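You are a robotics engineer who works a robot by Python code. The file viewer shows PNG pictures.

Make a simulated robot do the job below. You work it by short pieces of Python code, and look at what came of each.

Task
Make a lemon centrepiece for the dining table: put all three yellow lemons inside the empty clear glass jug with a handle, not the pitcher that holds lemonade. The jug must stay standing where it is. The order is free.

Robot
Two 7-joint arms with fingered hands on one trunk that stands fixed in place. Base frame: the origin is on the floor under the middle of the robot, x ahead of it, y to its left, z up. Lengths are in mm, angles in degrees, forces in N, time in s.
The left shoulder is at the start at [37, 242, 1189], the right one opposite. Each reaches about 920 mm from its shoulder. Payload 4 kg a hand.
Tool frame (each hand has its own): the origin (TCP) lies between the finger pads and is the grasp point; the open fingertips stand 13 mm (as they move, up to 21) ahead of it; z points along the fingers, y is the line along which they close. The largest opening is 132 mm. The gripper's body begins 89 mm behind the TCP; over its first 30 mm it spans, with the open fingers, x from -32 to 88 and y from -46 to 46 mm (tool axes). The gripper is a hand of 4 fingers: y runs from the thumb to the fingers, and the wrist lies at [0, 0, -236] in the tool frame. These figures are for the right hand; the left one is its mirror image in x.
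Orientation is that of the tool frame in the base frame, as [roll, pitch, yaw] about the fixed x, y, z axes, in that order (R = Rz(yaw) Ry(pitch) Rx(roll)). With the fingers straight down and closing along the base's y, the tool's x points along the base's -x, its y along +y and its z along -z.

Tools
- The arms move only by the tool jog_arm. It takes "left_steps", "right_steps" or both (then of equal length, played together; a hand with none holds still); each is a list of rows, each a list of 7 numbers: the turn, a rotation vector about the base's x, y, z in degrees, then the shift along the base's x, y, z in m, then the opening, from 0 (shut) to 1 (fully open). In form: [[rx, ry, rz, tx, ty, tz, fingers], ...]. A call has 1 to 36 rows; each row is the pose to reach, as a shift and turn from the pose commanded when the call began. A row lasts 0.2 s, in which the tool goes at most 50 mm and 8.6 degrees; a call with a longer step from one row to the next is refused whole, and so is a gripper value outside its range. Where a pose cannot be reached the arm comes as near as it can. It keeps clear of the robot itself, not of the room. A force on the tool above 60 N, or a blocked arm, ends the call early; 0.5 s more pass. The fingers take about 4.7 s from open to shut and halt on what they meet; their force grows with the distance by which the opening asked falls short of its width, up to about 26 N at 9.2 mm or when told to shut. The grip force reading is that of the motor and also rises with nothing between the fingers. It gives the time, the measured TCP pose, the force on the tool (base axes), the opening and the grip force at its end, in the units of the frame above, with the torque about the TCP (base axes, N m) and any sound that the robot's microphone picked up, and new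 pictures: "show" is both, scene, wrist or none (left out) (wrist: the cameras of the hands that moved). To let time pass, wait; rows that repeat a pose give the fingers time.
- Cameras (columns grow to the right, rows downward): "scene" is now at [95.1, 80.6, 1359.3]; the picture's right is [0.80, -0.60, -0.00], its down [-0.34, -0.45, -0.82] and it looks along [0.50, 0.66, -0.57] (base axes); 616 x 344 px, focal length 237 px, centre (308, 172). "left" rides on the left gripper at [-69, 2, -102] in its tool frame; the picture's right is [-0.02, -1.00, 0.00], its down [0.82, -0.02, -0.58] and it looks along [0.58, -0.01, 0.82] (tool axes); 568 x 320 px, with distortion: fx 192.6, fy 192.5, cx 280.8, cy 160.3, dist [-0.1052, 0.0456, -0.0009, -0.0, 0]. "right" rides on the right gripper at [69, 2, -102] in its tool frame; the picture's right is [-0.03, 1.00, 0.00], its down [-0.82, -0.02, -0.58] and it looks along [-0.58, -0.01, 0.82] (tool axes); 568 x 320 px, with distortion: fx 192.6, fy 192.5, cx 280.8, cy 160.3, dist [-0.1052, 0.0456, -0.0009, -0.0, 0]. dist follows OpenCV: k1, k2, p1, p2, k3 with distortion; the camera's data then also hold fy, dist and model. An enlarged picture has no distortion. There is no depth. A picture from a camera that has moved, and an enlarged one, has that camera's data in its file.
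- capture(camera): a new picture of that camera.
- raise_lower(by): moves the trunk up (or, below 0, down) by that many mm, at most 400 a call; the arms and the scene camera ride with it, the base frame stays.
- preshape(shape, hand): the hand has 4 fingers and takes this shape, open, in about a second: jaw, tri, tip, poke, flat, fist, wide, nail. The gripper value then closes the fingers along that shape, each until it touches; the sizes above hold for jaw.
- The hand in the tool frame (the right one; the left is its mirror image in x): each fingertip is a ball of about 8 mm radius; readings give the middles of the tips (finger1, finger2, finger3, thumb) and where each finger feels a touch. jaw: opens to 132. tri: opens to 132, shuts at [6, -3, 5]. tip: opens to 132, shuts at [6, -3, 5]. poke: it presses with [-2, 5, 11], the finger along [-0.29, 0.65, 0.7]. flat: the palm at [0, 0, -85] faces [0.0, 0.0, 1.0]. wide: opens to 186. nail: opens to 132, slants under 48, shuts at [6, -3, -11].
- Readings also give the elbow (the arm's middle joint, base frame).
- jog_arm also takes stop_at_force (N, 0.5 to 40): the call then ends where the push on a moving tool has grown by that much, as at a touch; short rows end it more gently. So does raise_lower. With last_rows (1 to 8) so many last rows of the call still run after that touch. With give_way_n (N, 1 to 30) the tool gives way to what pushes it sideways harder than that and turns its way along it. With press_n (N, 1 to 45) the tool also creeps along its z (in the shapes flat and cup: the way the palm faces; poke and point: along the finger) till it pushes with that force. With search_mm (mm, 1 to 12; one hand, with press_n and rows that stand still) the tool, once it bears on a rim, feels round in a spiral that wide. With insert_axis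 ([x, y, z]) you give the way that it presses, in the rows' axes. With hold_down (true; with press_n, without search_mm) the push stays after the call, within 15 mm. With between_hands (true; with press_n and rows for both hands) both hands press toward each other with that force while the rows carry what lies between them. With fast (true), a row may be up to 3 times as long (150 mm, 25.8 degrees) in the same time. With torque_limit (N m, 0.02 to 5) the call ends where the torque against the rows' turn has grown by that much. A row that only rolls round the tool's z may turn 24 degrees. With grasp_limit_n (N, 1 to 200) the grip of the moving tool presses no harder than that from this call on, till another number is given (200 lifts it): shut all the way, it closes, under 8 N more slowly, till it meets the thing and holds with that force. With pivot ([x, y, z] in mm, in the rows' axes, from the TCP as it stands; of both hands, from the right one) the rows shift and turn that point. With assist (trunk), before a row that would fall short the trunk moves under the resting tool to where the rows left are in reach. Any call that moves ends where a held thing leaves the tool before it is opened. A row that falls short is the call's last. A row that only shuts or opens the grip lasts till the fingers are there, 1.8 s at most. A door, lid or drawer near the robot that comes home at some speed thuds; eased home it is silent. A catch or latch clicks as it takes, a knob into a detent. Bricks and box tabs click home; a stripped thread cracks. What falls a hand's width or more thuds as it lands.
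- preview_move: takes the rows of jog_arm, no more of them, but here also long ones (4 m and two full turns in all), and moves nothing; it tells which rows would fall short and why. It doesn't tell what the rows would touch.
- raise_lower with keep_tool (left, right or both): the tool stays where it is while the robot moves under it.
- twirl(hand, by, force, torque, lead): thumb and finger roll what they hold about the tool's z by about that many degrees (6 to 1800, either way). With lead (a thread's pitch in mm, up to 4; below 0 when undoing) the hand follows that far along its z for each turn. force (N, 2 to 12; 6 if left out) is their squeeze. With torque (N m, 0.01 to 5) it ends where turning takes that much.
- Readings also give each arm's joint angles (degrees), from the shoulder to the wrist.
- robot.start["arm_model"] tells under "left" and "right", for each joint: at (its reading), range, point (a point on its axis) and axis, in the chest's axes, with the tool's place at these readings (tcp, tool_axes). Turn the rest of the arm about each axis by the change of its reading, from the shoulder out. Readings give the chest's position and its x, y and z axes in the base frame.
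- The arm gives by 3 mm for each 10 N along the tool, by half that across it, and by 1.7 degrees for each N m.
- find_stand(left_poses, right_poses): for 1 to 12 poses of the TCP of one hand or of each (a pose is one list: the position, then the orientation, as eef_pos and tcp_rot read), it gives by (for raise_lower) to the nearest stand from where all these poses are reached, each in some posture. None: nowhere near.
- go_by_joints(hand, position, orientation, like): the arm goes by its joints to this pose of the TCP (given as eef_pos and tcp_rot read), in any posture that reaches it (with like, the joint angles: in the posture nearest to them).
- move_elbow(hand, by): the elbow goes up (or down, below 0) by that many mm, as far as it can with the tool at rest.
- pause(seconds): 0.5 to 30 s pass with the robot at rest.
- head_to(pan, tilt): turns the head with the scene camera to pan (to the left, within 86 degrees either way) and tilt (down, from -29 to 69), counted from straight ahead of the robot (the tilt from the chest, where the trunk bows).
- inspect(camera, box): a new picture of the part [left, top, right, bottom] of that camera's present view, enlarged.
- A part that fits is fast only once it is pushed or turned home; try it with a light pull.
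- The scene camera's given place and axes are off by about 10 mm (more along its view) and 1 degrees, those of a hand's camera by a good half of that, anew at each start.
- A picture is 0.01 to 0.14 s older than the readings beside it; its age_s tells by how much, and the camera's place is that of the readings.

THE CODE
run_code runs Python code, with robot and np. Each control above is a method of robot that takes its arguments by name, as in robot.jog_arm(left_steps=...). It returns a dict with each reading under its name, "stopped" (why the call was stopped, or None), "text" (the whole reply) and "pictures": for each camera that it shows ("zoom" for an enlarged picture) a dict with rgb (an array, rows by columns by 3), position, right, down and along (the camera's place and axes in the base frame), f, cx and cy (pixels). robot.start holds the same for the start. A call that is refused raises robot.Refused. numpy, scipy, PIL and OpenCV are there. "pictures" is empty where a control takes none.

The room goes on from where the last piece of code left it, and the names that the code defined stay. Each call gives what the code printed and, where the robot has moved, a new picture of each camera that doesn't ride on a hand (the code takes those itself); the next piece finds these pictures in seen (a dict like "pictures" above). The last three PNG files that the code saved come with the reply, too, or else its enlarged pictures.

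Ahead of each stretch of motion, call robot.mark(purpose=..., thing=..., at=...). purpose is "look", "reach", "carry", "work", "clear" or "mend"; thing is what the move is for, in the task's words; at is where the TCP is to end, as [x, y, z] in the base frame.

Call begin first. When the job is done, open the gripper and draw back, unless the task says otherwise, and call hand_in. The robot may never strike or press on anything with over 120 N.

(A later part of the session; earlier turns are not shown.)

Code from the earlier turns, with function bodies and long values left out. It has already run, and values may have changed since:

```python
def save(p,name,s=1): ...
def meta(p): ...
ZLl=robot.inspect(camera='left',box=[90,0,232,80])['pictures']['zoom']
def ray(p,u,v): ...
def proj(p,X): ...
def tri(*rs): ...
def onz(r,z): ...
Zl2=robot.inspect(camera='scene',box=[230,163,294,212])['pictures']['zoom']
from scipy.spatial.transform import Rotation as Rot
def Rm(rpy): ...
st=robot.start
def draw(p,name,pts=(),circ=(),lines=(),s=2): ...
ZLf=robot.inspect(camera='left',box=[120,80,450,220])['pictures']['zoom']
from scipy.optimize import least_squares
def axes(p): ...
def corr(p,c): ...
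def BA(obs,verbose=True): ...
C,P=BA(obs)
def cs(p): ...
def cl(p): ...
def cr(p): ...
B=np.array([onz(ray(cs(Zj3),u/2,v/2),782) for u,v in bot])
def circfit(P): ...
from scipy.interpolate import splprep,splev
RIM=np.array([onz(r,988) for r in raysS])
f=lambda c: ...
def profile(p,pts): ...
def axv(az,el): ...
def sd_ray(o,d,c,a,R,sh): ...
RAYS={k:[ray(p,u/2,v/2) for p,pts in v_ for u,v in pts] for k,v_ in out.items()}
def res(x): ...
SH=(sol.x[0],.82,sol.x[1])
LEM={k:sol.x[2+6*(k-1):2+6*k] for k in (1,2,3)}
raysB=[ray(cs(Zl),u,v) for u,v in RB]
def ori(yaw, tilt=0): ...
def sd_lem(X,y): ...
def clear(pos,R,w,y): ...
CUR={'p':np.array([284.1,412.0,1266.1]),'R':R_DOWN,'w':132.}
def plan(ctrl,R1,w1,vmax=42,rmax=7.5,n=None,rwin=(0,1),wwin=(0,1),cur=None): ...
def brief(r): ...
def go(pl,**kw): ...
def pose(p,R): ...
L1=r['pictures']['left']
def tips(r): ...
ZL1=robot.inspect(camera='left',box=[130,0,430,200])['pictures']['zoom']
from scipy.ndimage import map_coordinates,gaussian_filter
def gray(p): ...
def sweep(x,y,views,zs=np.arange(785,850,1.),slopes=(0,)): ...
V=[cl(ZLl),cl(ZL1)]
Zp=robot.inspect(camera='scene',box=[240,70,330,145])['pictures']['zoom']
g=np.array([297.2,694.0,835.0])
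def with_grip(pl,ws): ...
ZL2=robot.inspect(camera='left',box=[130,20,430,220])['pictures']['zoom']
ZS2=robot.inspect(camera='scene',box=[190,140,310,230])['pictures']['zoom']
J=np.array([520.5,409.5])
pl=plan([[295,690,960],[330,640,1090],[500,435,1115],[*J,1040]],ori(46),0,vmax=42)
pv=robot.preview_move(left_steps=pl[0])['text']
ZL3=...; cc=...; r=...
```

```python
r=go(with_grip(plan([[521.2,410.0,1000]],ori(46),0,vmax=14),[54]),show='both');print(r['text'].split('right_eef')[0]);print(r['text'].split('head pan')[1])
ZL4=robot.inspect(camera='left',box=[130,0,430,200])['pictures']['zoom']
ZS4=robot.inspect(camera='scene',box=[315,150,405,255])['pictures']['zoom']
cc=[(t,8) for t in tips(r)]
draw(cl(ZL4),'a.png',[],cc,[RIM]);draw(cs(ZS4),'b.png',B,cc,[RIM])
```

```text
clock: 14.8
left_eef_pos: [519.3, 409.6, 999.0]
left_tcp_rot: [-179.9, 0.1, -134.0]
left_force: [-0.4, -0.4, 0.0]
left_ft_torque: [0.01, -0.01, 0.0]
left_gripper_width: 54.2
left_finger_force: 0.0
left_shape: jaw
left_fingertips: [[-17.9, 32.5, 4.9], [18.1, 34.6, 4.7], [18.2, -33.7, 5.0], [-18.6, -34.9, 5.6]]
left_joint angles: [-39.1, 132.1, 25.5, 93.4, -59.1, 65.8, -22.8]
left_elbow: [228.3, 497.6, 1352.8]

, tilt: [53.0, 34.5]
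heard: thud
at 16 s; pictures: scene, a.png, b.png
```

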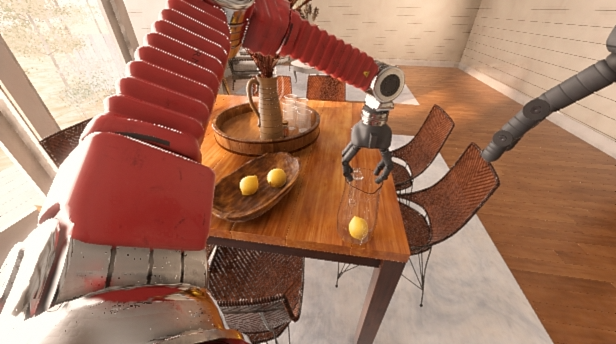

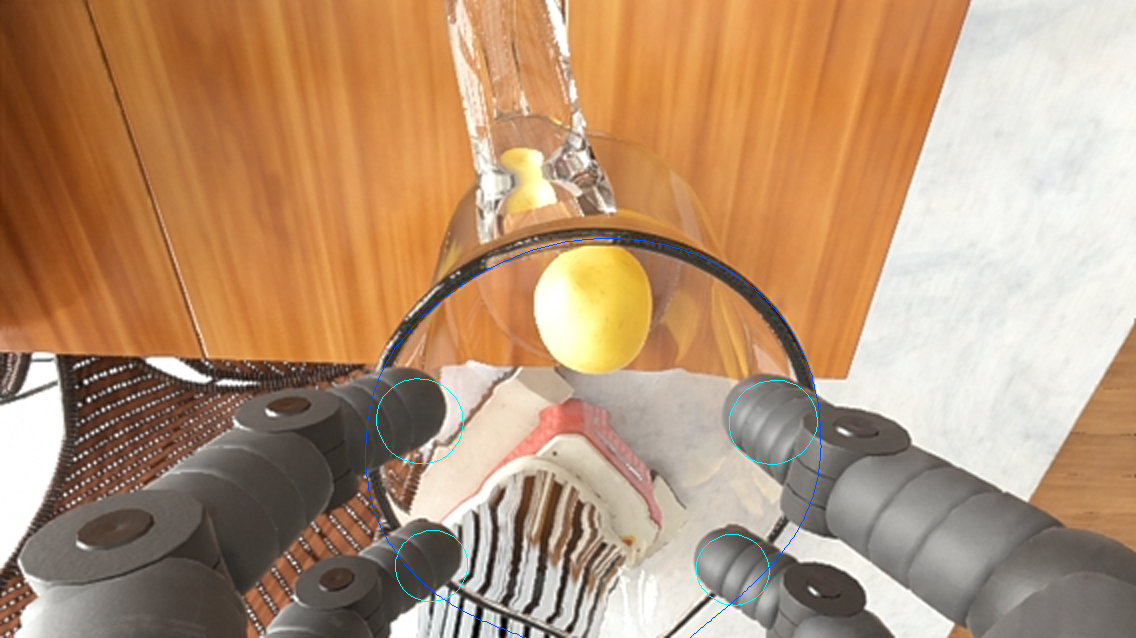

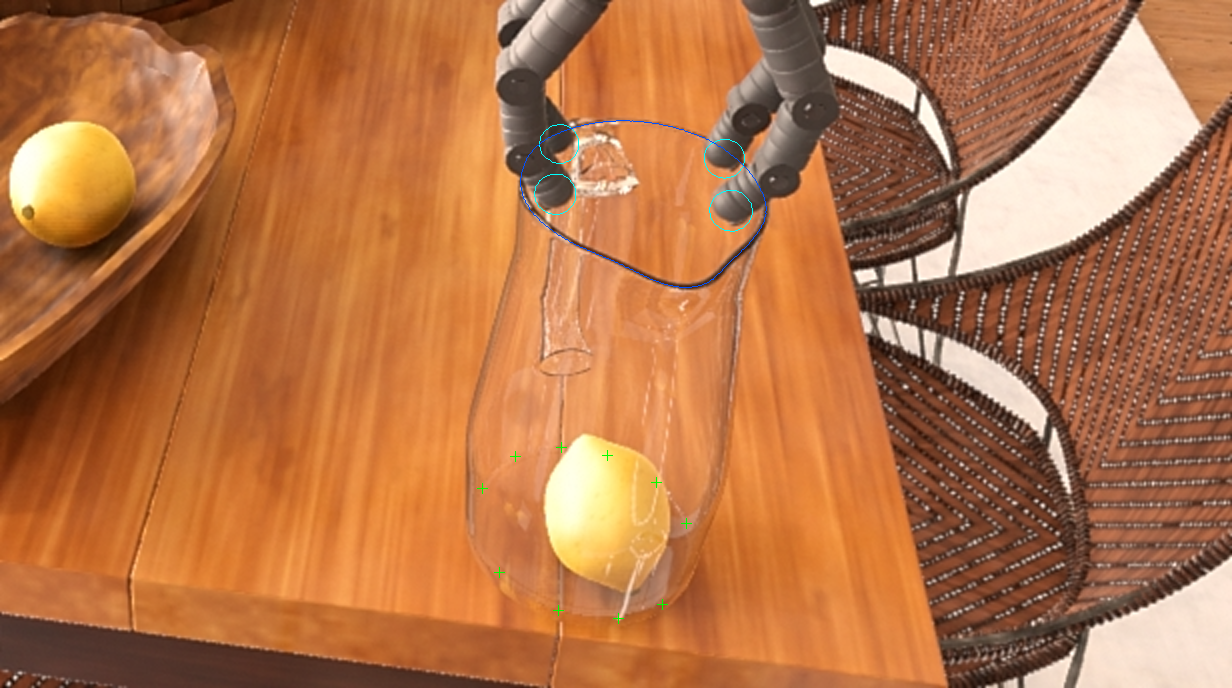

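```python
def lem_lines(y):
    a=axv(y[3],y[4]);return [np.array([y[:3]-a*y[5]*1.25,y[:3]+a*y[5]*1.25])]
Zl5=robot.inspect(camera='scene',box=[230,163,294,212])['pictures']['zoom']
draw(cs(Zl5),'a.png',[],[(LEM[k][:3],LEM[k][5]) for k in (2,3)],lem_lines(LEM[2])+lem_lines(LEM[3]))
draw(cs(Zl2),'b.png',[],[(LEM[k][:3],LEM[k][5]) for k in (2,3)],lem_lines(LEM[2])+lem_lines(LEM[3]))
```

```text
at 16 s; pictures: a.png, b.png
```

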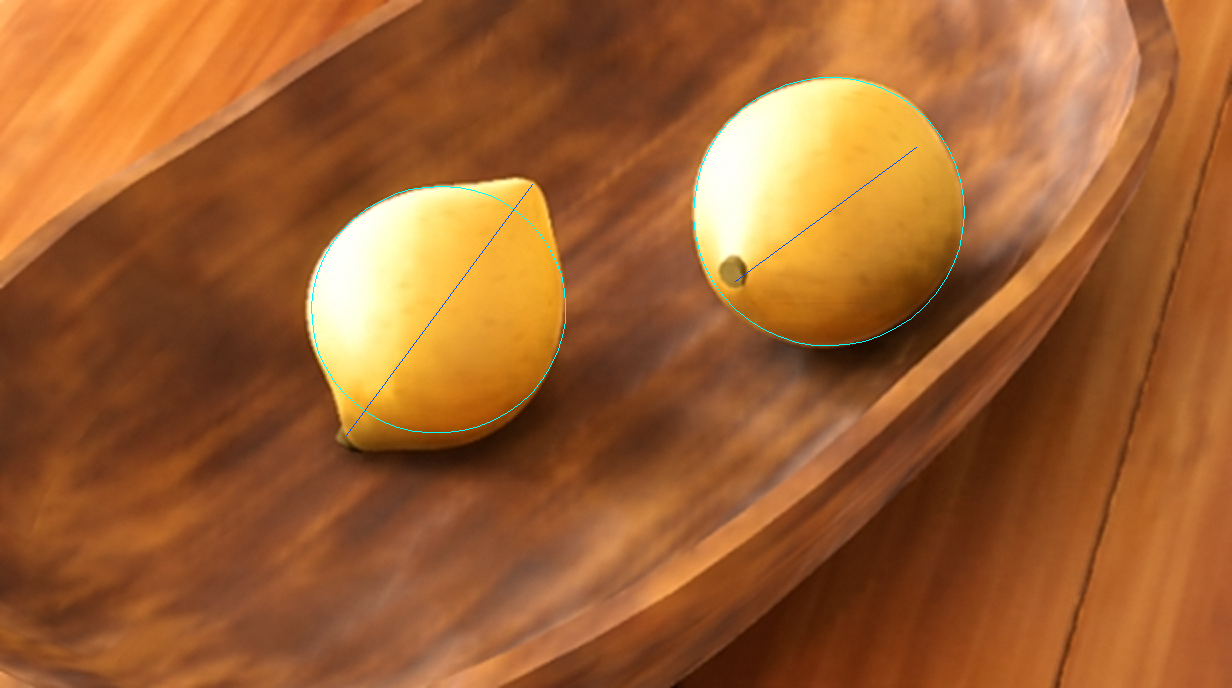

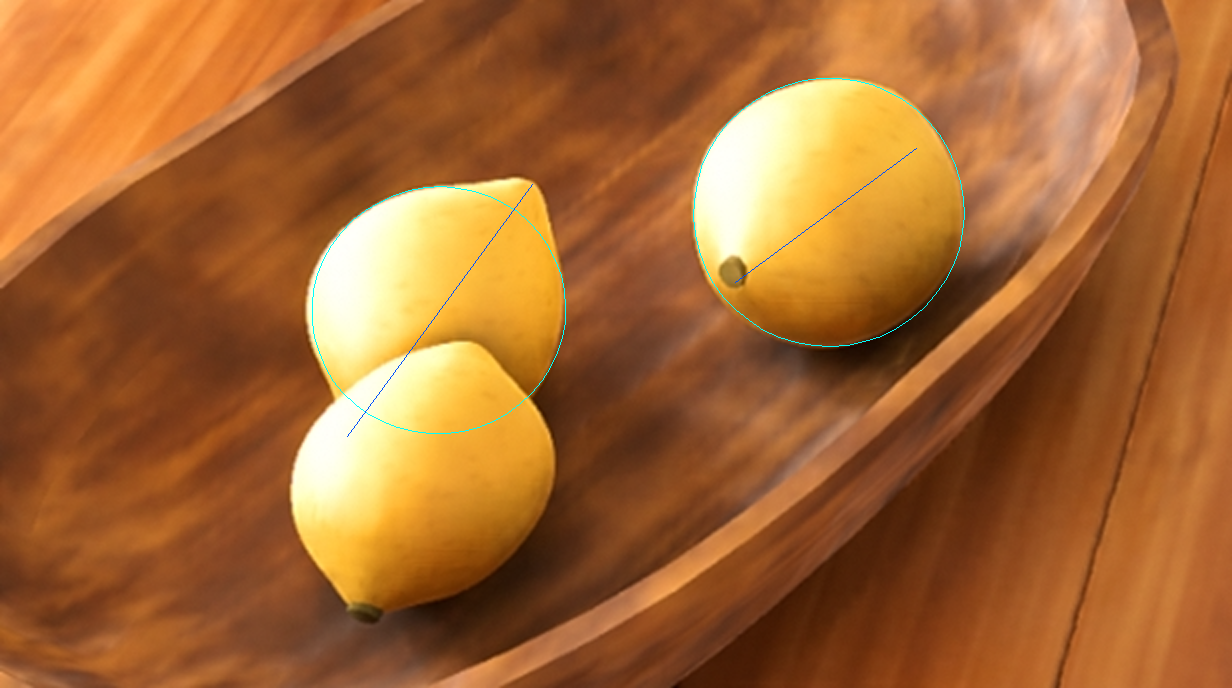

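```python
ex2=[(cs(Zl5),[(360,450),(400,451),(450,446),(490,430),(525,402),(338,420)]),
(cl(ZL1),[(415,3),(385,50),(374,110),(385,175),(420,228),(465,265),(515,282),(570,266),(615,225),(637,160),(640,100),(630,30)]),
(cl(ZL2),[(238,10),(235,80),(258,160),(320,235),(400,298),(490,329),(570,312),(650,240),(690,140),(699,40)])]
R2=RAYS[2]+[ray(p,u/2,v/2) for p,pts in ex2 for u,v in pts]
s2=least_squares(lambda y:[sd_ray(o,d,y[:3],axv(y[3],y[4]),y[5],SH) for o,d in R2],LEM[2]);print(s2.x.round(1),np.std(s2.fun))
LEM[2]=s2.x
g2=LEM[2][:3]+[0,0,1.5]
for yaw in (10,20,30): print(yaw,clear(g2,ori(yaw),76,LEM[2]),clear(g2,ori(yaw),76,LEM[3]))
pl=plan([[521,412,1085],[440,560,1085],[g2[0],g2[1],1010],[g2[0],g2[1],930],g2],ori(22),76,rwin=(.15,.75),wwin=(.2,.6))
print((np.array(pl[0])[:,3:6]*1000+CUR['p']).round())
print(robot.preview_move(left_steps=pl[0])['text'])
```

```text
[326.9 747.5 836.   11.3  39.6  31.3] 1.1501527887128316
10 [np.float64(10.1), np.float64(10.1), np.float64(10.1), np.float64(10.1)] [np.float64(72.9), np.float64(99.1), np.float64(63.2), np.float64(27.5)]
20 [np.float64(10.1), np.float64(10.1), np.float64(10.1), np.float64(10.1)] [np.float64(80.3), np.float64(103.0), np.float64(54.8), np.float64(20.7)]
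30 [np.float64(10.1), np.float64(10.1), np.float64(10.1), np.float64(10.1)] [np.float64(86.9), np.float64(105.9), np.float64(46.2), np.float64(15.3)]
[[ 521.  410. 1003.]
 [ 521.  411. 1014.]
 [ 519.  415. 1031.]
 [ 513.  426. 1052.]
 [ 501.  449. 1069.]
 [ 483.  481. 1078.]
 [ 462.  518. 1078.]
 [ 441.  554. 1073.]
 [ 421.  590. 1065.]
 [ 400.  625. 1054.]
 [ 380.  659. 1041.]
 [ 361.  692. 1023.]
 [ 343.  720.  998.]
 [ 332.  739.  963.]
 [ 328.  746.  925.]
 [ 327.  747.  893.]
 [ 327.  747.  869.]
 [ 327.  747.  852.]
 [ 327.  747.  841.]
 [ 327.  747.  838.]]
every row is in reach
left fingertips at the last pose, as now bent (base frame): [[329.0, 786.0, 831.0], [296.0, 773.0, 831.0], [322.0, 709.0, 832.0], [356.0, 722.0, 831.0]]
at 16 s; pictures: scene
```

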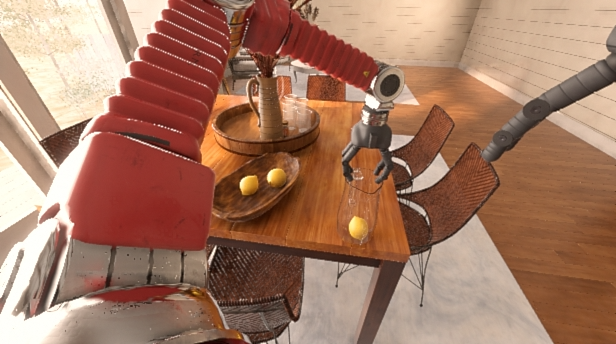

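```python
g2=np.array([326.9,747.5,837.0])
robot.mark(purpose='reach',thing='second lemon',at=g2.tolist())
pl=plan([[521,412,1085],[440,560,1085],[g2[0],g2[1],1010],[g2[0],g2[1],930],g2],ori(18),76,rwin=(.15,.75),wwin=(.2,.6))
r=go(with_grip(pl,[0]),grasp_limit_n=12,show='both');print(r['text'].split('right_eef')[0]);print(r['text'].split('head pan')[1])
ZL6=robot.inspect(camera='left',box=[130,0,430,220])['pictures']['zoom']
ZS6=robot.inspect(camera='scene',box=[190,140,310,230])['pictures']['zoom']
cc=[(LEM[k][:3],LEM[k][5]) for k in (2,3)]+[(t,8) for t in tips(r)]
draw(cl(ZL6),'a.png',[LEM[2][:3]],cc);draw(cs(ZS6),'b.png',[],cc)
```

```text
clock: 22.2
left_eef_pos: [326.0, 747.3, 836.6]
left_tcp_rot: [180.0, -0.1, -161.9]
left_force: [-1.2, 0.0, 0.0]
left_ft_torque: [-0.02, 0.0, 0.0]
left_gripper_width: 44.3
left_finger_force: 11.8
left_shape: jaw
left_fingertips: [[-17.9, 31.1, 4.7], [18.2, 30.9, 4.8], [18.6, -29.9, 4.8], [-19.2, -28.8, 4.3]]
left_touch: [[-15.0, 25.0, 4.7], [14.6, 27.3, 5.6], [14.8, -25.2, 5.0], [-16.8, -24.4, 5.0]]
left_joint angles: [-10.1, 72.2, 19.2, 69.9, -107.9, 88.5, -96.9]
left_elbow: [44.5, 580.8, 1087.6]

, tilt: [53.0, 34.5]
at 22 s; pictures: scene, a.png, b.png
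```

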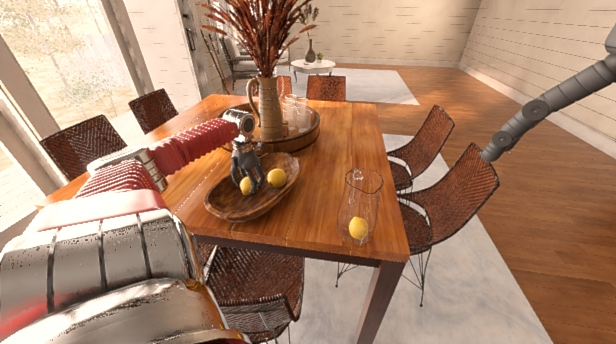

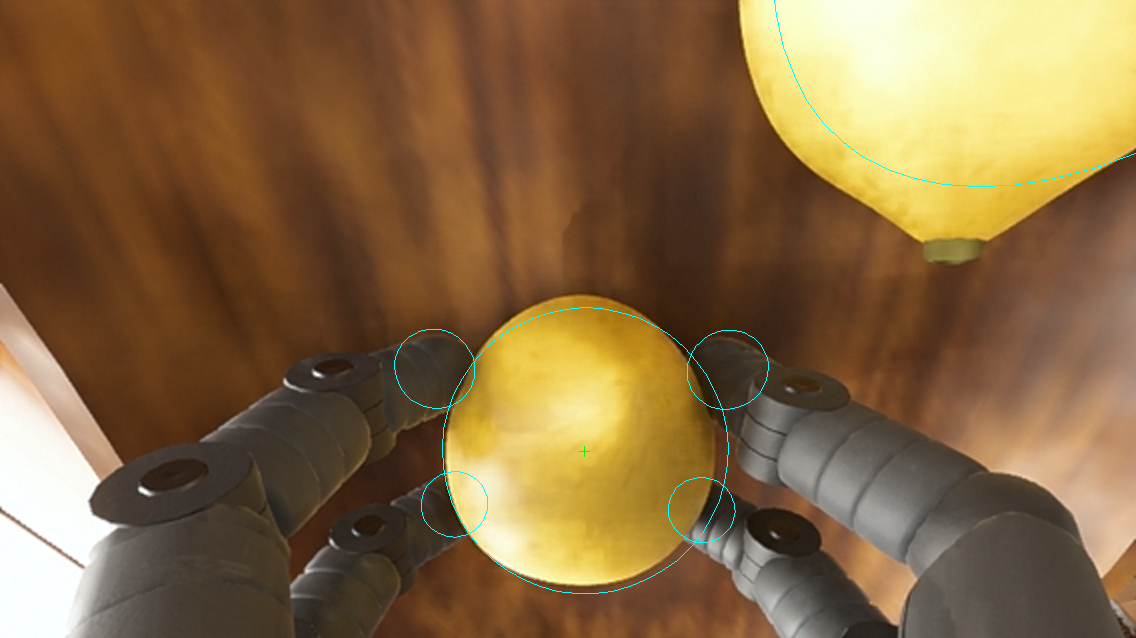

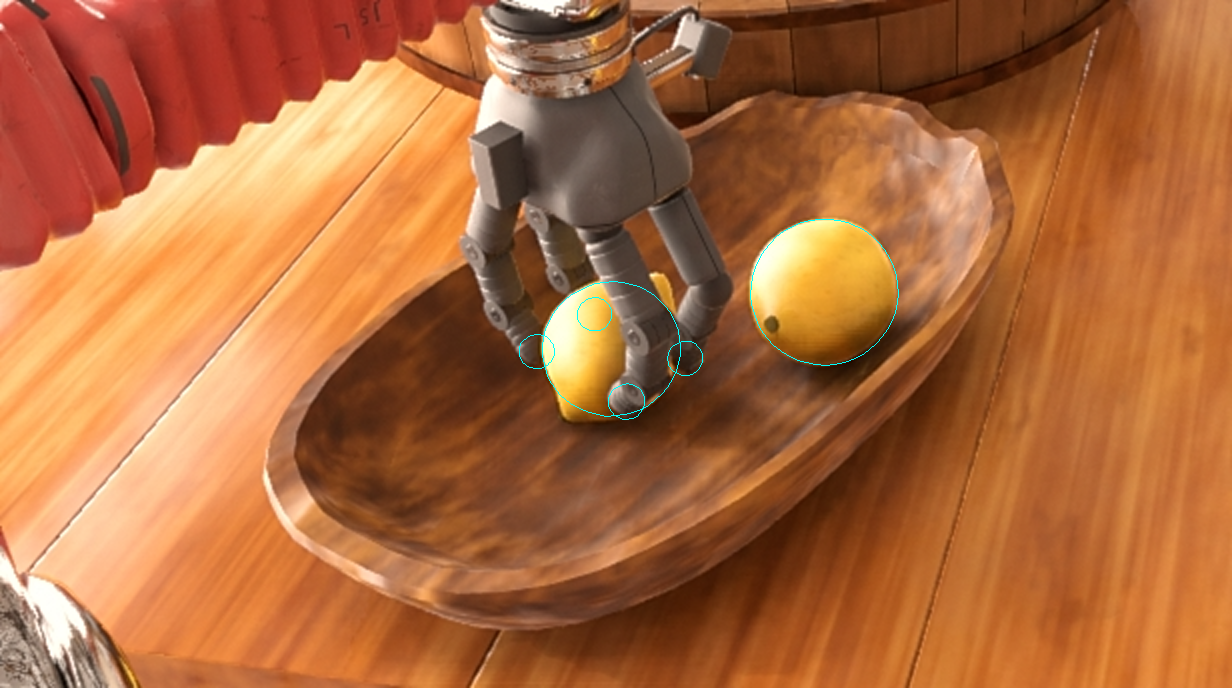

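```python
J=np.array([521.3,410.0])
robot.mark(purpose='carry',thing='second lemon',at=[521.3,410,1002])
pl=plan([[325,745,960],[360,680,1090],[*J,1135],[*J,1060],[*J,1002]],ori(30),0,vmax=40,rwin=(.2,.75))
print((np.array(pl[0])[:,3:6]*1000+CUR['p']).round())
pv=robot.preview_move(left_steps=pl[0])['text'];print(pv)
if 'every row' in pv:
    r=go(pl,show='both');print(r['text'].split('right_eef')[0]);print(r['text'].split('head pan')[1])
    ZL7=robot.inspect(camera='left',box=[130,20,430,220])['pictures']['zoom']
    ZS7=robot.inspect(camera='scene',box=[320,135,410,215])['pictures']['zoom']
    cc=[(t,8) for t in tips(r)]
    draw(cl(ZL7),'a.png',[[*J,988]],cc,[RIM]);draw(cs(ZS7),'b.png',[r['left_eef_pos']],cc,[RIM])
```

```text
[[ 327.  747.  840.]
 [ 327.  747.  848.]
 [ 327.  746.  863.]
 [ 327.  745.  883.]
 [ 328.  742.  908.]
 [ 331.  736.  939.]
 [ 337.  725.  974.]
 [ 346.  708. 1008.]
 [ 359.  685. 1038.]
 [ 375.  657. 1061.]
 [ 392.  627. 1079.]
 [ 411.  595. 1093.]
 [ 431.  562. 1103.]
 [ 450.  529. 1109.]
 [ 471.  495. 1112.]
 [ 491.  461. 1110.]
 [ 508.  431. 1098.]
 [ 518.  416. 1073.]
 [ 521.  411. 1048.]
 [ 521.  410. 1028.]
 [ 521.  410. 1013.]
 [ 521.  410. 1005.]
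 [ 521.  410. 1002.]]
every row is in reach
left fingertips at the last pose, as now bent (base frame): [[521.0, 445.0, 996.0], [489.0, 428.0, 996.0], [519.0, 375.0, 996.0], [551.0, 394.0, 996.0]]
clock: 27.3
left_eef_pos: [520.2, 409.3, 1001.6]
left_tcp_rot: [-180.0, -0.2, -150.2]
left_force: [-0.5, -0.6, -1.6]
left_ft_torque: [0.0, 0.03, 0.01]
left_gripper_width: 44.5
left_finger_force: 11.6
left_shape: jaw
left_fingertips: [[-17.9, 31.1, 4.7], [18.2, 30.9, 4.8], [18.6, -29.9, 4.8], [-19.2, -28.8, 4.3]]
left_touch: [[-15.2, 25.9, 4.3], [14.8, 27.2, 5.1], [15.3, -25.5, 4.6], [-17.2, -24.4, 4.9]]
left_joint angles: [-44.2, 126.7, 36.1, 93.1, -66.0, 72.3, -35.8]
left_elbow: [221.2, 518.4, 1323.3]

, tilt: [53.0, 34.5]
at 27 s; pictures: scene, a.png, b.png
```

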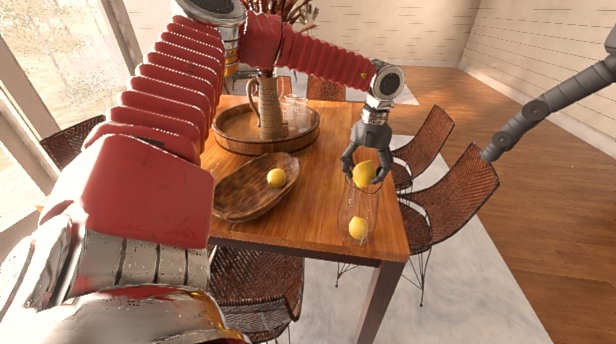

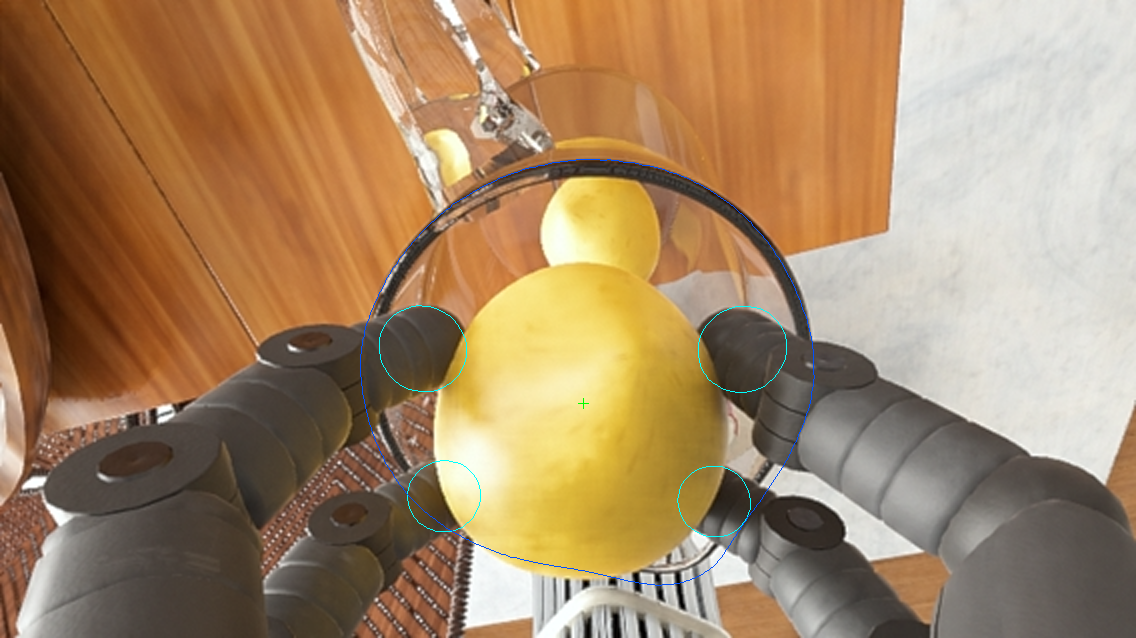

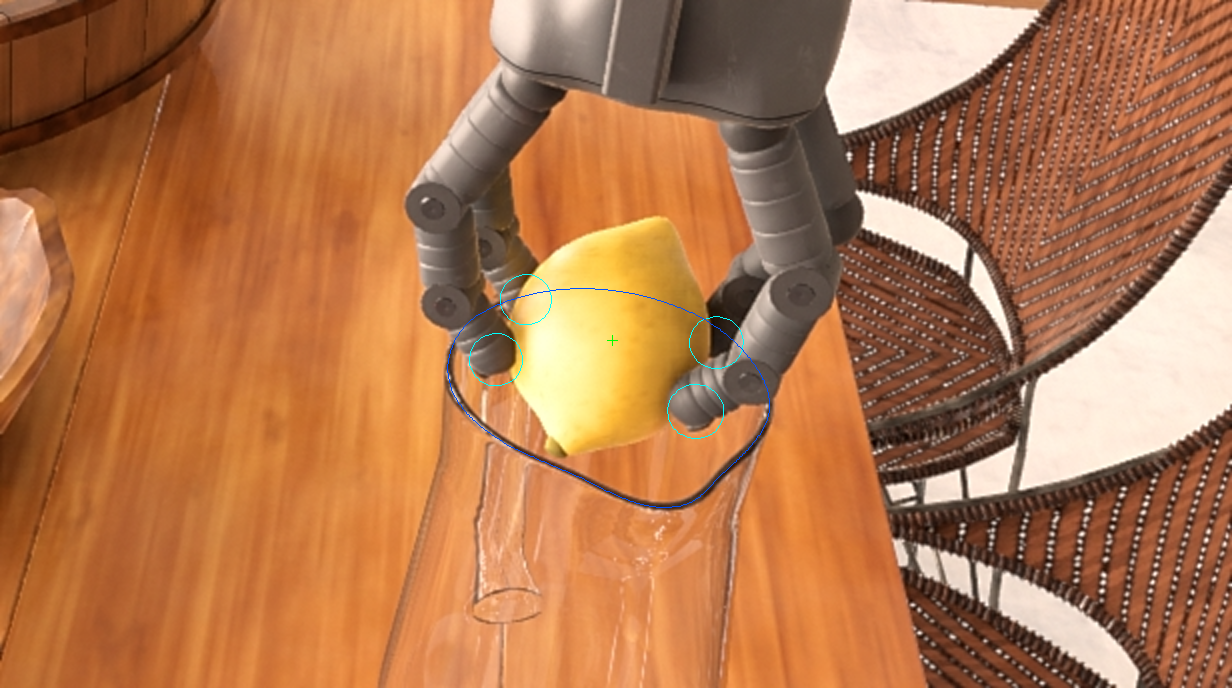

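```python
robot.mark(purpose='clear',thing='second lemon',at=[521.3,410,1002])
r=go(([[0,0,0,0,0,0,58/132]],dict(CUR,w=58)),show='both');print(r['text'].split('right_eef')[0]);print(r['text'].split('head pan')[1])
ZL8=robot.inspect(camera='left',box=[130,0,430,200])['pictures']['zoom']
ZS8=robot.inspect(camera='scene',box=[315,150,405,255])['pictures']['zoom']
draw(cl(ZL8),'a.png',[],[],[RIM]);draw(cs(ZS8),'b.png',B,[],[RIM])
ex3=[(cl(ZL6),[(739,5),(748,70),(775,135),(820,178),(880,212),(918,240),(990,237),(1060,193),(1130,155)]),(cl(ZL1),[(797,3),(815,38),(900,72),(970,42),(1030,4)])]
R3=RAYS[3]+[ray(p,u/2,v/2) for p,pts in ex3 for u,v in pts]*3
st3=tri(ray(cl(ZL6),953/2,252/2),ray(cl(ZL1),847/2,70/2),ray(cs(Zl2),733/2,271/2),ray(cl(ZLl),458/2,57/2));print(st3)
s3=least_squares(lambda y:[sd_ray(o,d,y[:3],axv(y[3],y[4]),y[5],SH) for o,d in R3]+list(np.cross(y[:3]-st3[0],axv(y[3],y[4]))),LEM[3]);print(s3.x.round(1),np.std(s3.fun))
```

```text
clock: 28.6
left_eef_pos: [519.0, 409.7, 1002.2]
left_tcp_rot: [-180.0, -0.2, -150.2]
left_force: [-0.6, 0.5, 0.0]
left_mean force: [-0.03, 0.15, -0.75]
left_ft_torque: [0.0, -0.02, 0.01]
left_gripper_width: 58.5
left_finger_force: 0.0
left_shape: jaw
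left_fingertips: [[-17.5, 36.8, 3.9], [18.4, 37.6, 5.2], [18.5, -37.0, 4.8], [-19.6, -36.8, 5.6]]
left_joint angles: [-44.2, 126.6, 36.0, 93.3, -66.1, 72.2, -35.7]
left_elbow: [221.2, 518.4, 1323.3]

, tilt: [53.0, 34.5]
heard: thud
(array([388.7, 707.5, 846.2]), [1.9, 1.1, 2.2, 0.9])
[427.5 726.2 838.6  25.7  -7.   35.8] 1.0563689219167478
at 29 s; pictures: scene, a.png, b.png
```

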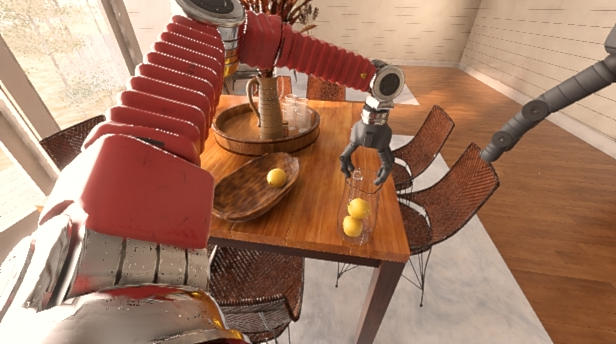

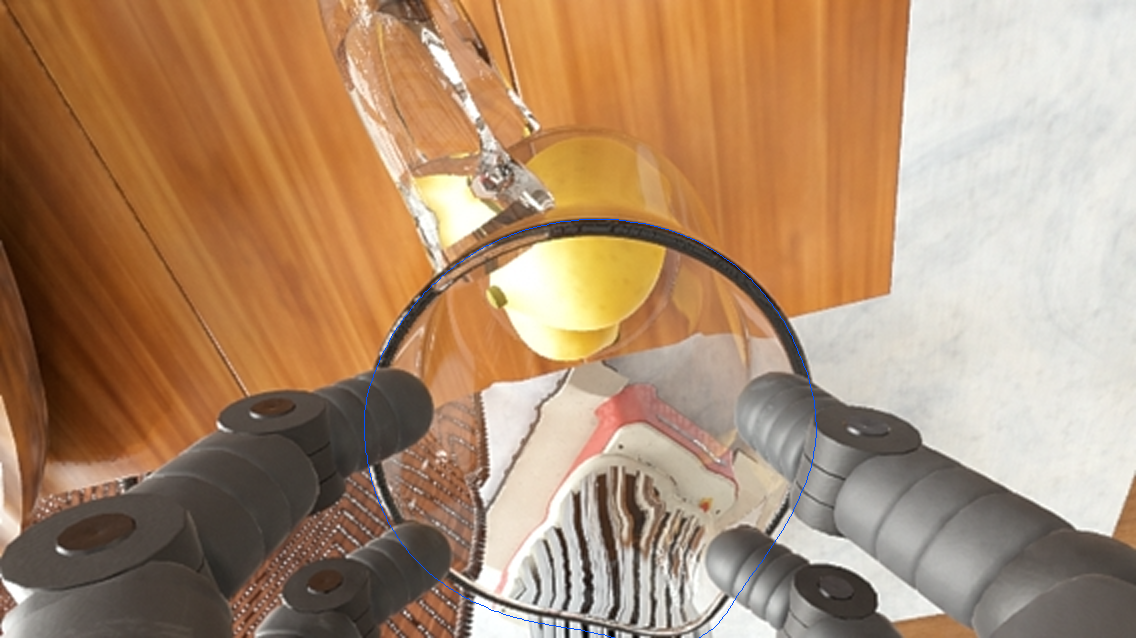

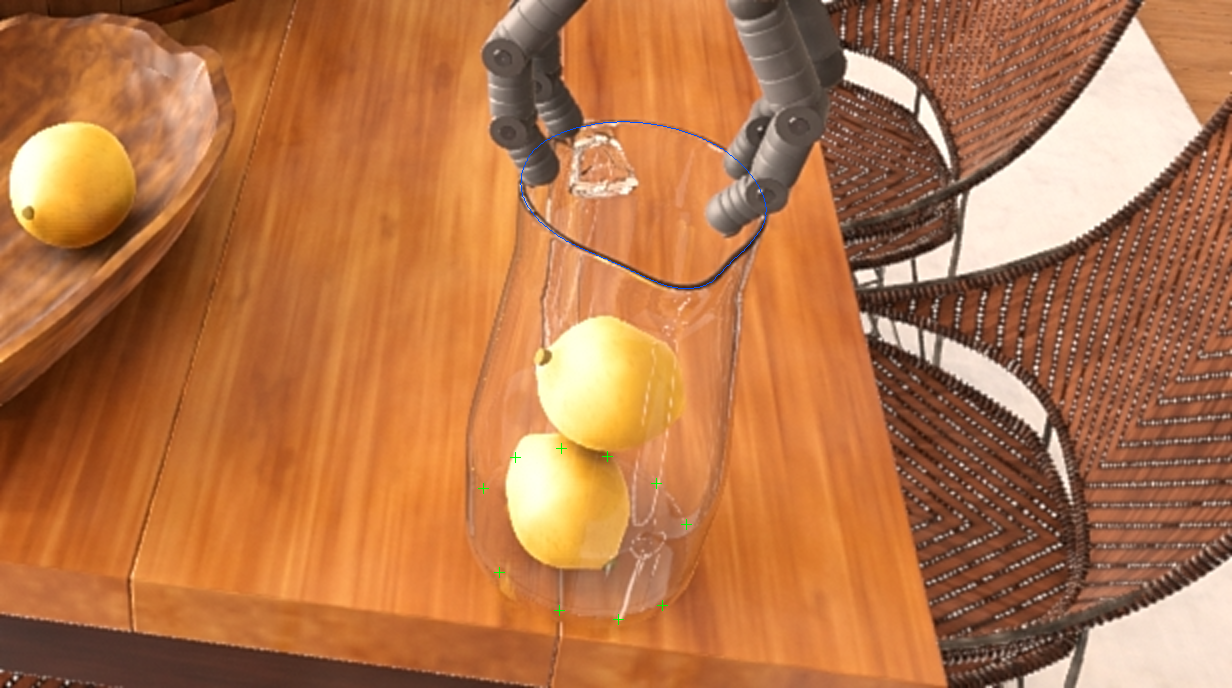

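```python
LEM[3]=s3.x
ZL9=robot.inspect(camera='left',box=[30,40,160,190])['pictures']['zoom']
ZS9=robot.inspect(camera='scene',box=[245,148,310,210])['pictures']['zoom']
rim_known=np.array([[257.2,616.7,844.8],[309.2,613.3,851.2],[356.8,626.6,849.1],[399.3,642.5,847.7],[491.2,683.3,857.],[546.5,766.4,858.3]])
cc=[(LEM[3][:3],LEM[3][5])]
RB3=np.array([onz(rr,849) for rr in raysB])
draw(cl(ZL9),'a.png',rim_known,cc,[RB3]);draw(cs(ZS9),'b.png',rim_known,cc,[RB3]);draw(cl(L1),'c.png',rim_known[:4],[],[RB3[RB3[:,0]<430]])
```

```text
at 29 s; pictures: a.png, b.png, c.png
```

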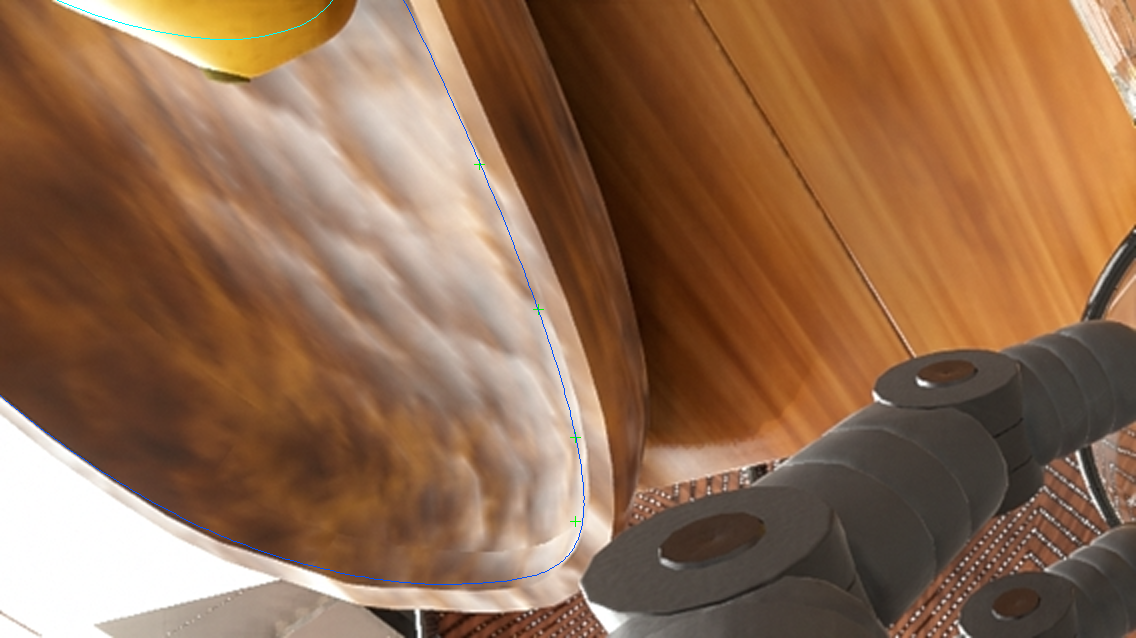

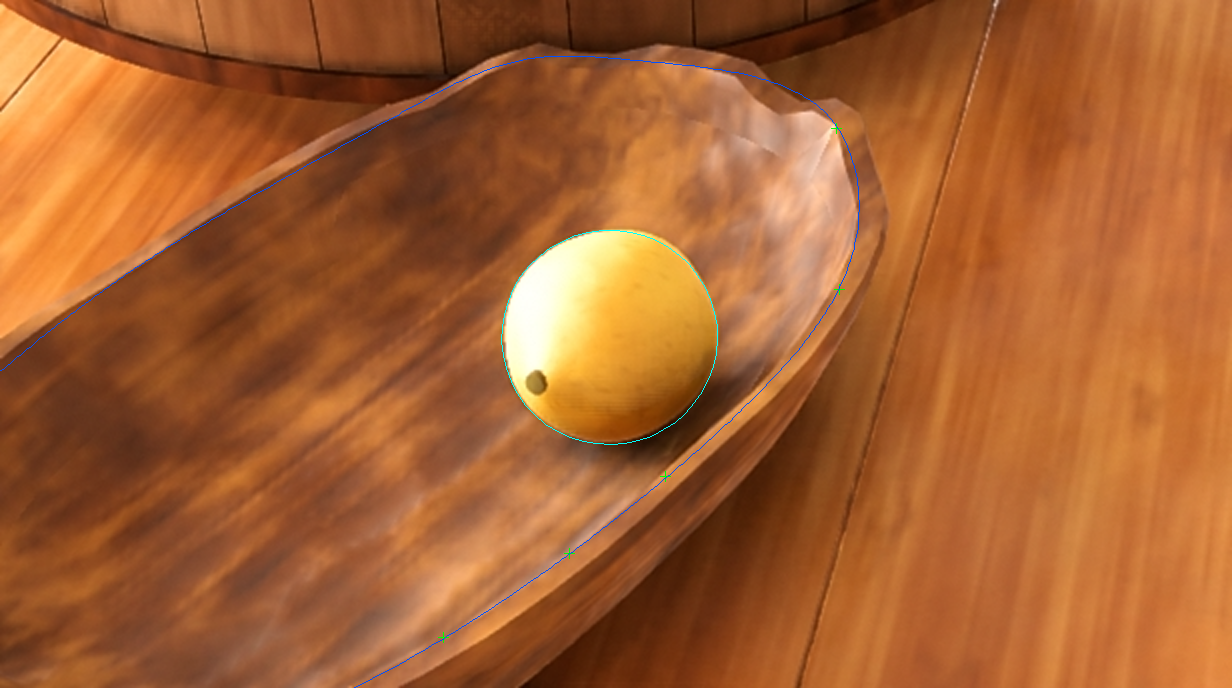

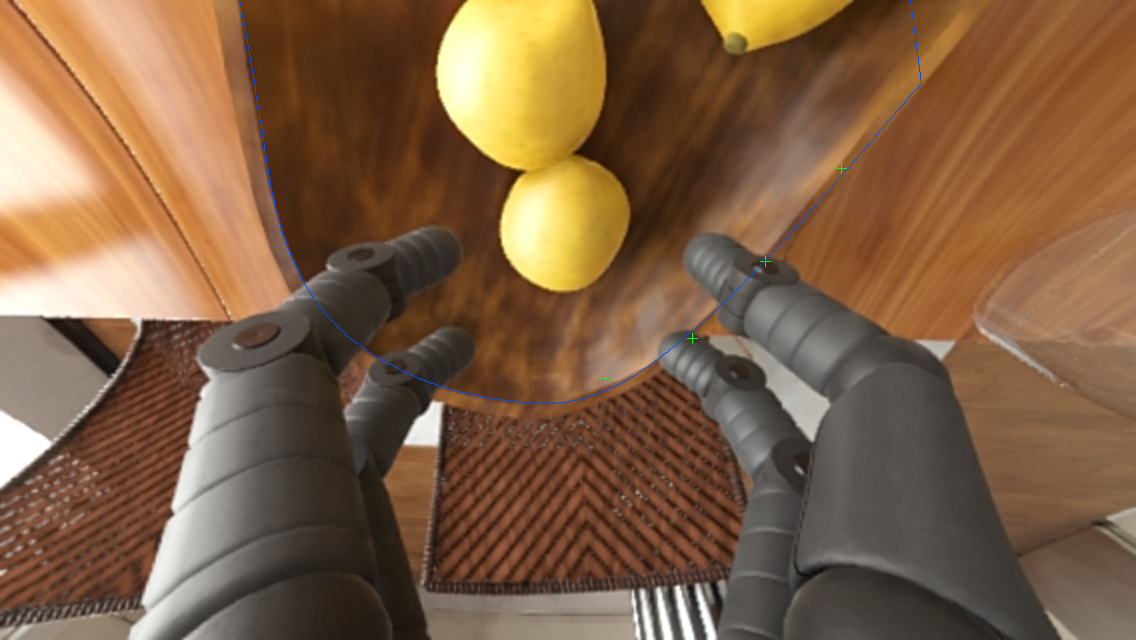

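```python
oe=[(410,686),(500,622),(600,550),(700,470),(780,395),(850,305),(880,240)]
tck,_=splprep(np.array(oe).T,s=5);OE=np.array(splev(np.linspace(0,1,400),tck)).T
raysO=[ray(cs(ZS9),u/2,v/2) for u,v in OE]
for p,pts in [(cl(L1),[(985,8),(920,90),(845,180)]),(cl(ZL9),[(436,5),(480,105),(530,225)]),(cl(ZLl),[(692,3),(740,90)])]:
  for u,v in pts:
    o,d=ray(p,u/2,v/2)
    e=np.array([np.dot(np.cross(d,d2),o2-o)/np.linalg.norm(np.cross(d,d2)) for o2,d2 in raysO])
    print((u,v),[tri((o,d),raysO[i])[0] for i in np.where(e[:-1]*e[1:]<0)[0]])
ie=[(380,660),(450,618),(560,545),(660,475),(740,405),(800,340),(845,270),(857,200)]
for z in (842,848): print([onz(ray(cs(ZS9),u/2,v/2),z)[:2].tolist() for u,v in ie])
def intool(p,u,v,x,pos,rpy):
    o,d=ray(p,u/2,v/2);R=Rm(rpy);o=R.T@(o-pos);d=R.T@d
    return (o+d*(x-o[0])/d[0]).round(1)
for uv,x in [((258,408),-28),((85,537),-28),((313,583),8),((887,428),-28),((842,589),8)]: print('w66',intool(cl(ZL1),*uv,x,[297.3,692.8,905.2],[-179.9,0,-134]))
for uv,x in [((329,404),-28),((152,521),-28),((832,427),-28)]: print('w40',intool(cl(ZL3),*uv,x,[519.3,408.6,1040.3],[-179.9,0.1,-134]))
for uv,x in [((78,252),-28),((5,385),-28),((1058,266),-28)]: print('w132',intool(cl(ZLf),*uv,x,st['left_eef_pos'],st['left_tcp_rot']))
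```

```text
(985, 8) [array([450.2, 659.3, 844. ])]
(920, 90) [array([431.1, 649.1, 845.5])]
(845, 180) [array([399.1, 635.8, 846.4])]
(436, 5) [array([439.1, 653.6, 844.4])]
(480, 105) [array([417.6, 642.5, 846.6])]
(530, 225) [array([379.8, 635.9, 839.1])]
(692, 3) [array([402.1, 637.1, 846. ])]
(740, 90) [array([383.3, 627.4, 849.9])]
[[294.3, 624.6], [318.5, 628.9], [360.1, 638.8], [401.6, 650.0], [440.8, 665.7], [476.0, 684.1], [511.1, 709.2], [539.5, 743.2]]
[[292.0, 618.4], [315.9, 622.7], [357.1, 632.5], [398.0, 643.5], [436.8, 659.0], [471.6, 677.2], [506.3, 702.1], [534.3, 735.6]]
w66 [-28.   49.4 -17. ]
w66 [-28.   53.5 -48.4]
w66 [  8.   50.1 -15.6]
w66 [-28.  -43.5 -19.3]
w66 [  8.  -49.2 -14.8]
w40 [-28.   41.5 -11.4]
w40 [-28.   50.9 -42.6]
w40 [-28.  -36.1 -16.1]
w132 [-28.   67.8 -19.6]
w132 [-28.   57.3 -48.6]
w132 [-28.  -68.3 -18.3]
at 29 s; pictures: none, as the robot has not moved
```

```python
IR=np.array([onz(ray(cs(ZS9),u/2,v/2),845) for u,v in ie])
tck,_=splprep(IR[:,:2].T,s=2);tt=np.linspace(0,1,200);IRs=np.array(splev(tt,tck)).T;T=np.array(splev(tt,tck,der=1)).T;T/=np.linalg.norm(T,axis=1)[:,None];Nn=np.c_[-T[:,1],T[:,0]]
dd=np.r_[np.arange(-10,10,.5),np.arange(10,150,3.)];zz=np.interp(dd,[-10,0,4,10,18,30,45],[846,845,833,823,815,808,804])
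BW=np.concatenate([np.c_[IRs+Nn*d,np.full(200,z)] for d,z in zip(dd,zz)])
from scipy.spatial import cKDTree
kd=cKDTree(BW)
def fing(sx,sy,w):
    K=np.array([[18*sx,sy*(w/2+8),5],[18*sx,sy*np.interp(w,[40,66,132],[42,50,68]),-16],[18*sx,sy*55,-48]])
    return np.concatenate([np.linspace(K[0],K[1],8),np.linspace(K[1],K[2],8)])
def ori3(yaw,tilt,roll): return Rot.from_rotvec(-np.radians(roll)*axv(yaw,0))*ori(yaw,tilt)
for yaw,tilt,roll in [(26,32,0),(26,32,8),(26,32,12),(26,32,16),(36,32,12),(16,32,12),(26,40,12)]:
    R=ori3(yaw,tilt,roll);g=LEM[3][:3]-R.apply([0,0,3])
    print(yaw,tilt,roll,[round(float(kd.query(g+R.apply(fing(sx,sy,69)))[0].min()-8.5),1) for sx,sy in [(-1,1),(1,1),(1,-1),(-1,-1)]],np.array(clear(g,R,69,LEM[3])))
R3g=ori3(26,32,12);g3=LEM[3][:3]-R3g.apply([0,0,3]);z3=R3g.apply([0,0,1]);print(g3,z3)
pl=plan([[521,412,1085],[455,555,1085],g3-z3*130+[20,0,40],g3-z3*55],R3g,69,rwin=(.2,.9),wwin=(.3,.5))
print((np.array(pl[0])[:,3:6]*1000+CUR['p']).round())
print(robot.preview_move(left_steps=pl[0])['text'])
```

```text
26 32 0 [33.9, 14.8, 1.8, 10.0] [2.4 2.4 2.4 2.4]
26 32 8 [27.9, 9.0, 4.7, 13.6] [2.4 2.4 2.4 2.4]
26 32 12 [24.9, 6.3, 6.0, 15.7] [2.4 2.4 2.4 2.4]
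26 32 16 [21.9, 3.6, 7.6, 18.0] [2.4 2.4 2.4 2.4]
36 32 12 [24.9, 6.3, 4.6, 18.2] [2.4 2.4 2.4 2.4]
16 32 12 [24.9, 6.3, 8.5, 14.1] [2.4 2.4 2.4 2.4]
26 40 12 [27.0, 4.5, 4.8, 17.1] [2.4 2.4 2.4 2.4]
[425.81319714 725.94667173 841.04121082] [ 0.55358149  0.07382675 -0.82951621]
[[ 521.  410. 1006.]
 [ 521.  411. 1018.]
 [ 519.  416. 1036.]
 [ 512.  431. 1058.]
 [ 498.  460. 1072.]
 [ 481.  496. 1074.]
 [ 464.  532. 1069.]
 [ 448.  567. 1059.]
 [ 431.  601. 1045.]
 [ 416.  634. 1028.]
 [ 403.  664. 1006.]
 [ 393.  690.  977.]
 [ 389.  708.  947.]
 [ 390.  717.  921.]
 [ 393.  720.  902.]
 [ 395.  722.  891.]
 [ 395.  722.  887.]]
every row is in reach
left fingertips at the last pose, as now bent (base frame): [[394.0, 763.0, 884.0], [368.0, 746.0, 865.0], [400.0, 681.0, 880.0], [426.0, 698.0, 899.0]]
at 29 s; pictures: scene
```

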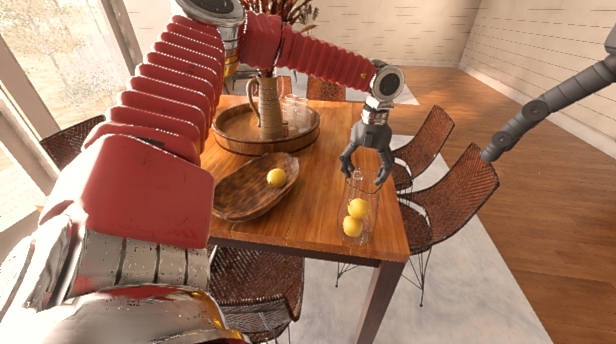

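```python
R3g=ori3(24,32,12);g3=LEM[3][:3]-R3g.apply([0,0,3]);z3=R3g.apply([0,0,1])
robot.mark(purpose='reach',thing='third lemon',at=g3.round(1).tolist())
pl=plan([[521,412,1085],[455,555,1085],g3-z3*130+[20,0,40],g3-z3*55],R3g,70,rwin=(.2,.9),wwin=(.3,.45))
r=go(pl,show='both');print(r['text'].split('right_eef')[0]);print(r['text'].split('head pan')[1])
ZL10=robot.inspect(camera='left',box=[130,0,430,200])['pictures']['zoom']
ZS10=robot.inspect(camera='scene',box=[210,130,320,215])['pictures']['zoom']
cc=[(LEM[3][:3],LEM[3][5])]+[(t+z3*55,8) for t in tips(r)]
draw(cl(ZL10),'a.png',[LEM[3][:3]],cc,[IR]+lem_lines(LEM[3]));draw(cs(ZS10),'b.png',[],cc)
```

```text
clock: 32.7
left_eef_pos: [391.6, 722.7, 886.7]
left_tcp_rot: [-165.9, 31.1, -148.5]
left_force: [0.9, -0.8, -0.1]
left_ft_torque: [0.01, -0.02, -0.04]
left_gripper_width: 69.2
left_finger_force: 0.1
left_shape: jaw
left_fingertips: [[-18.0, 43.5, 4.1], [17.9, 42.8, 4.9], [17.5, -43.0, 5.4], [-17.3, -43.6, 5.0]]
left_joint angles: [-15.0, 52.9, 46.0, 88.7, -114.6, 76.4, -90.3]
left_elbow: [-5.2, 539.5, 998.3]

, tilt: [53.0, 34.5]
at 33 s; pictures: scene, a.png, b.png
```

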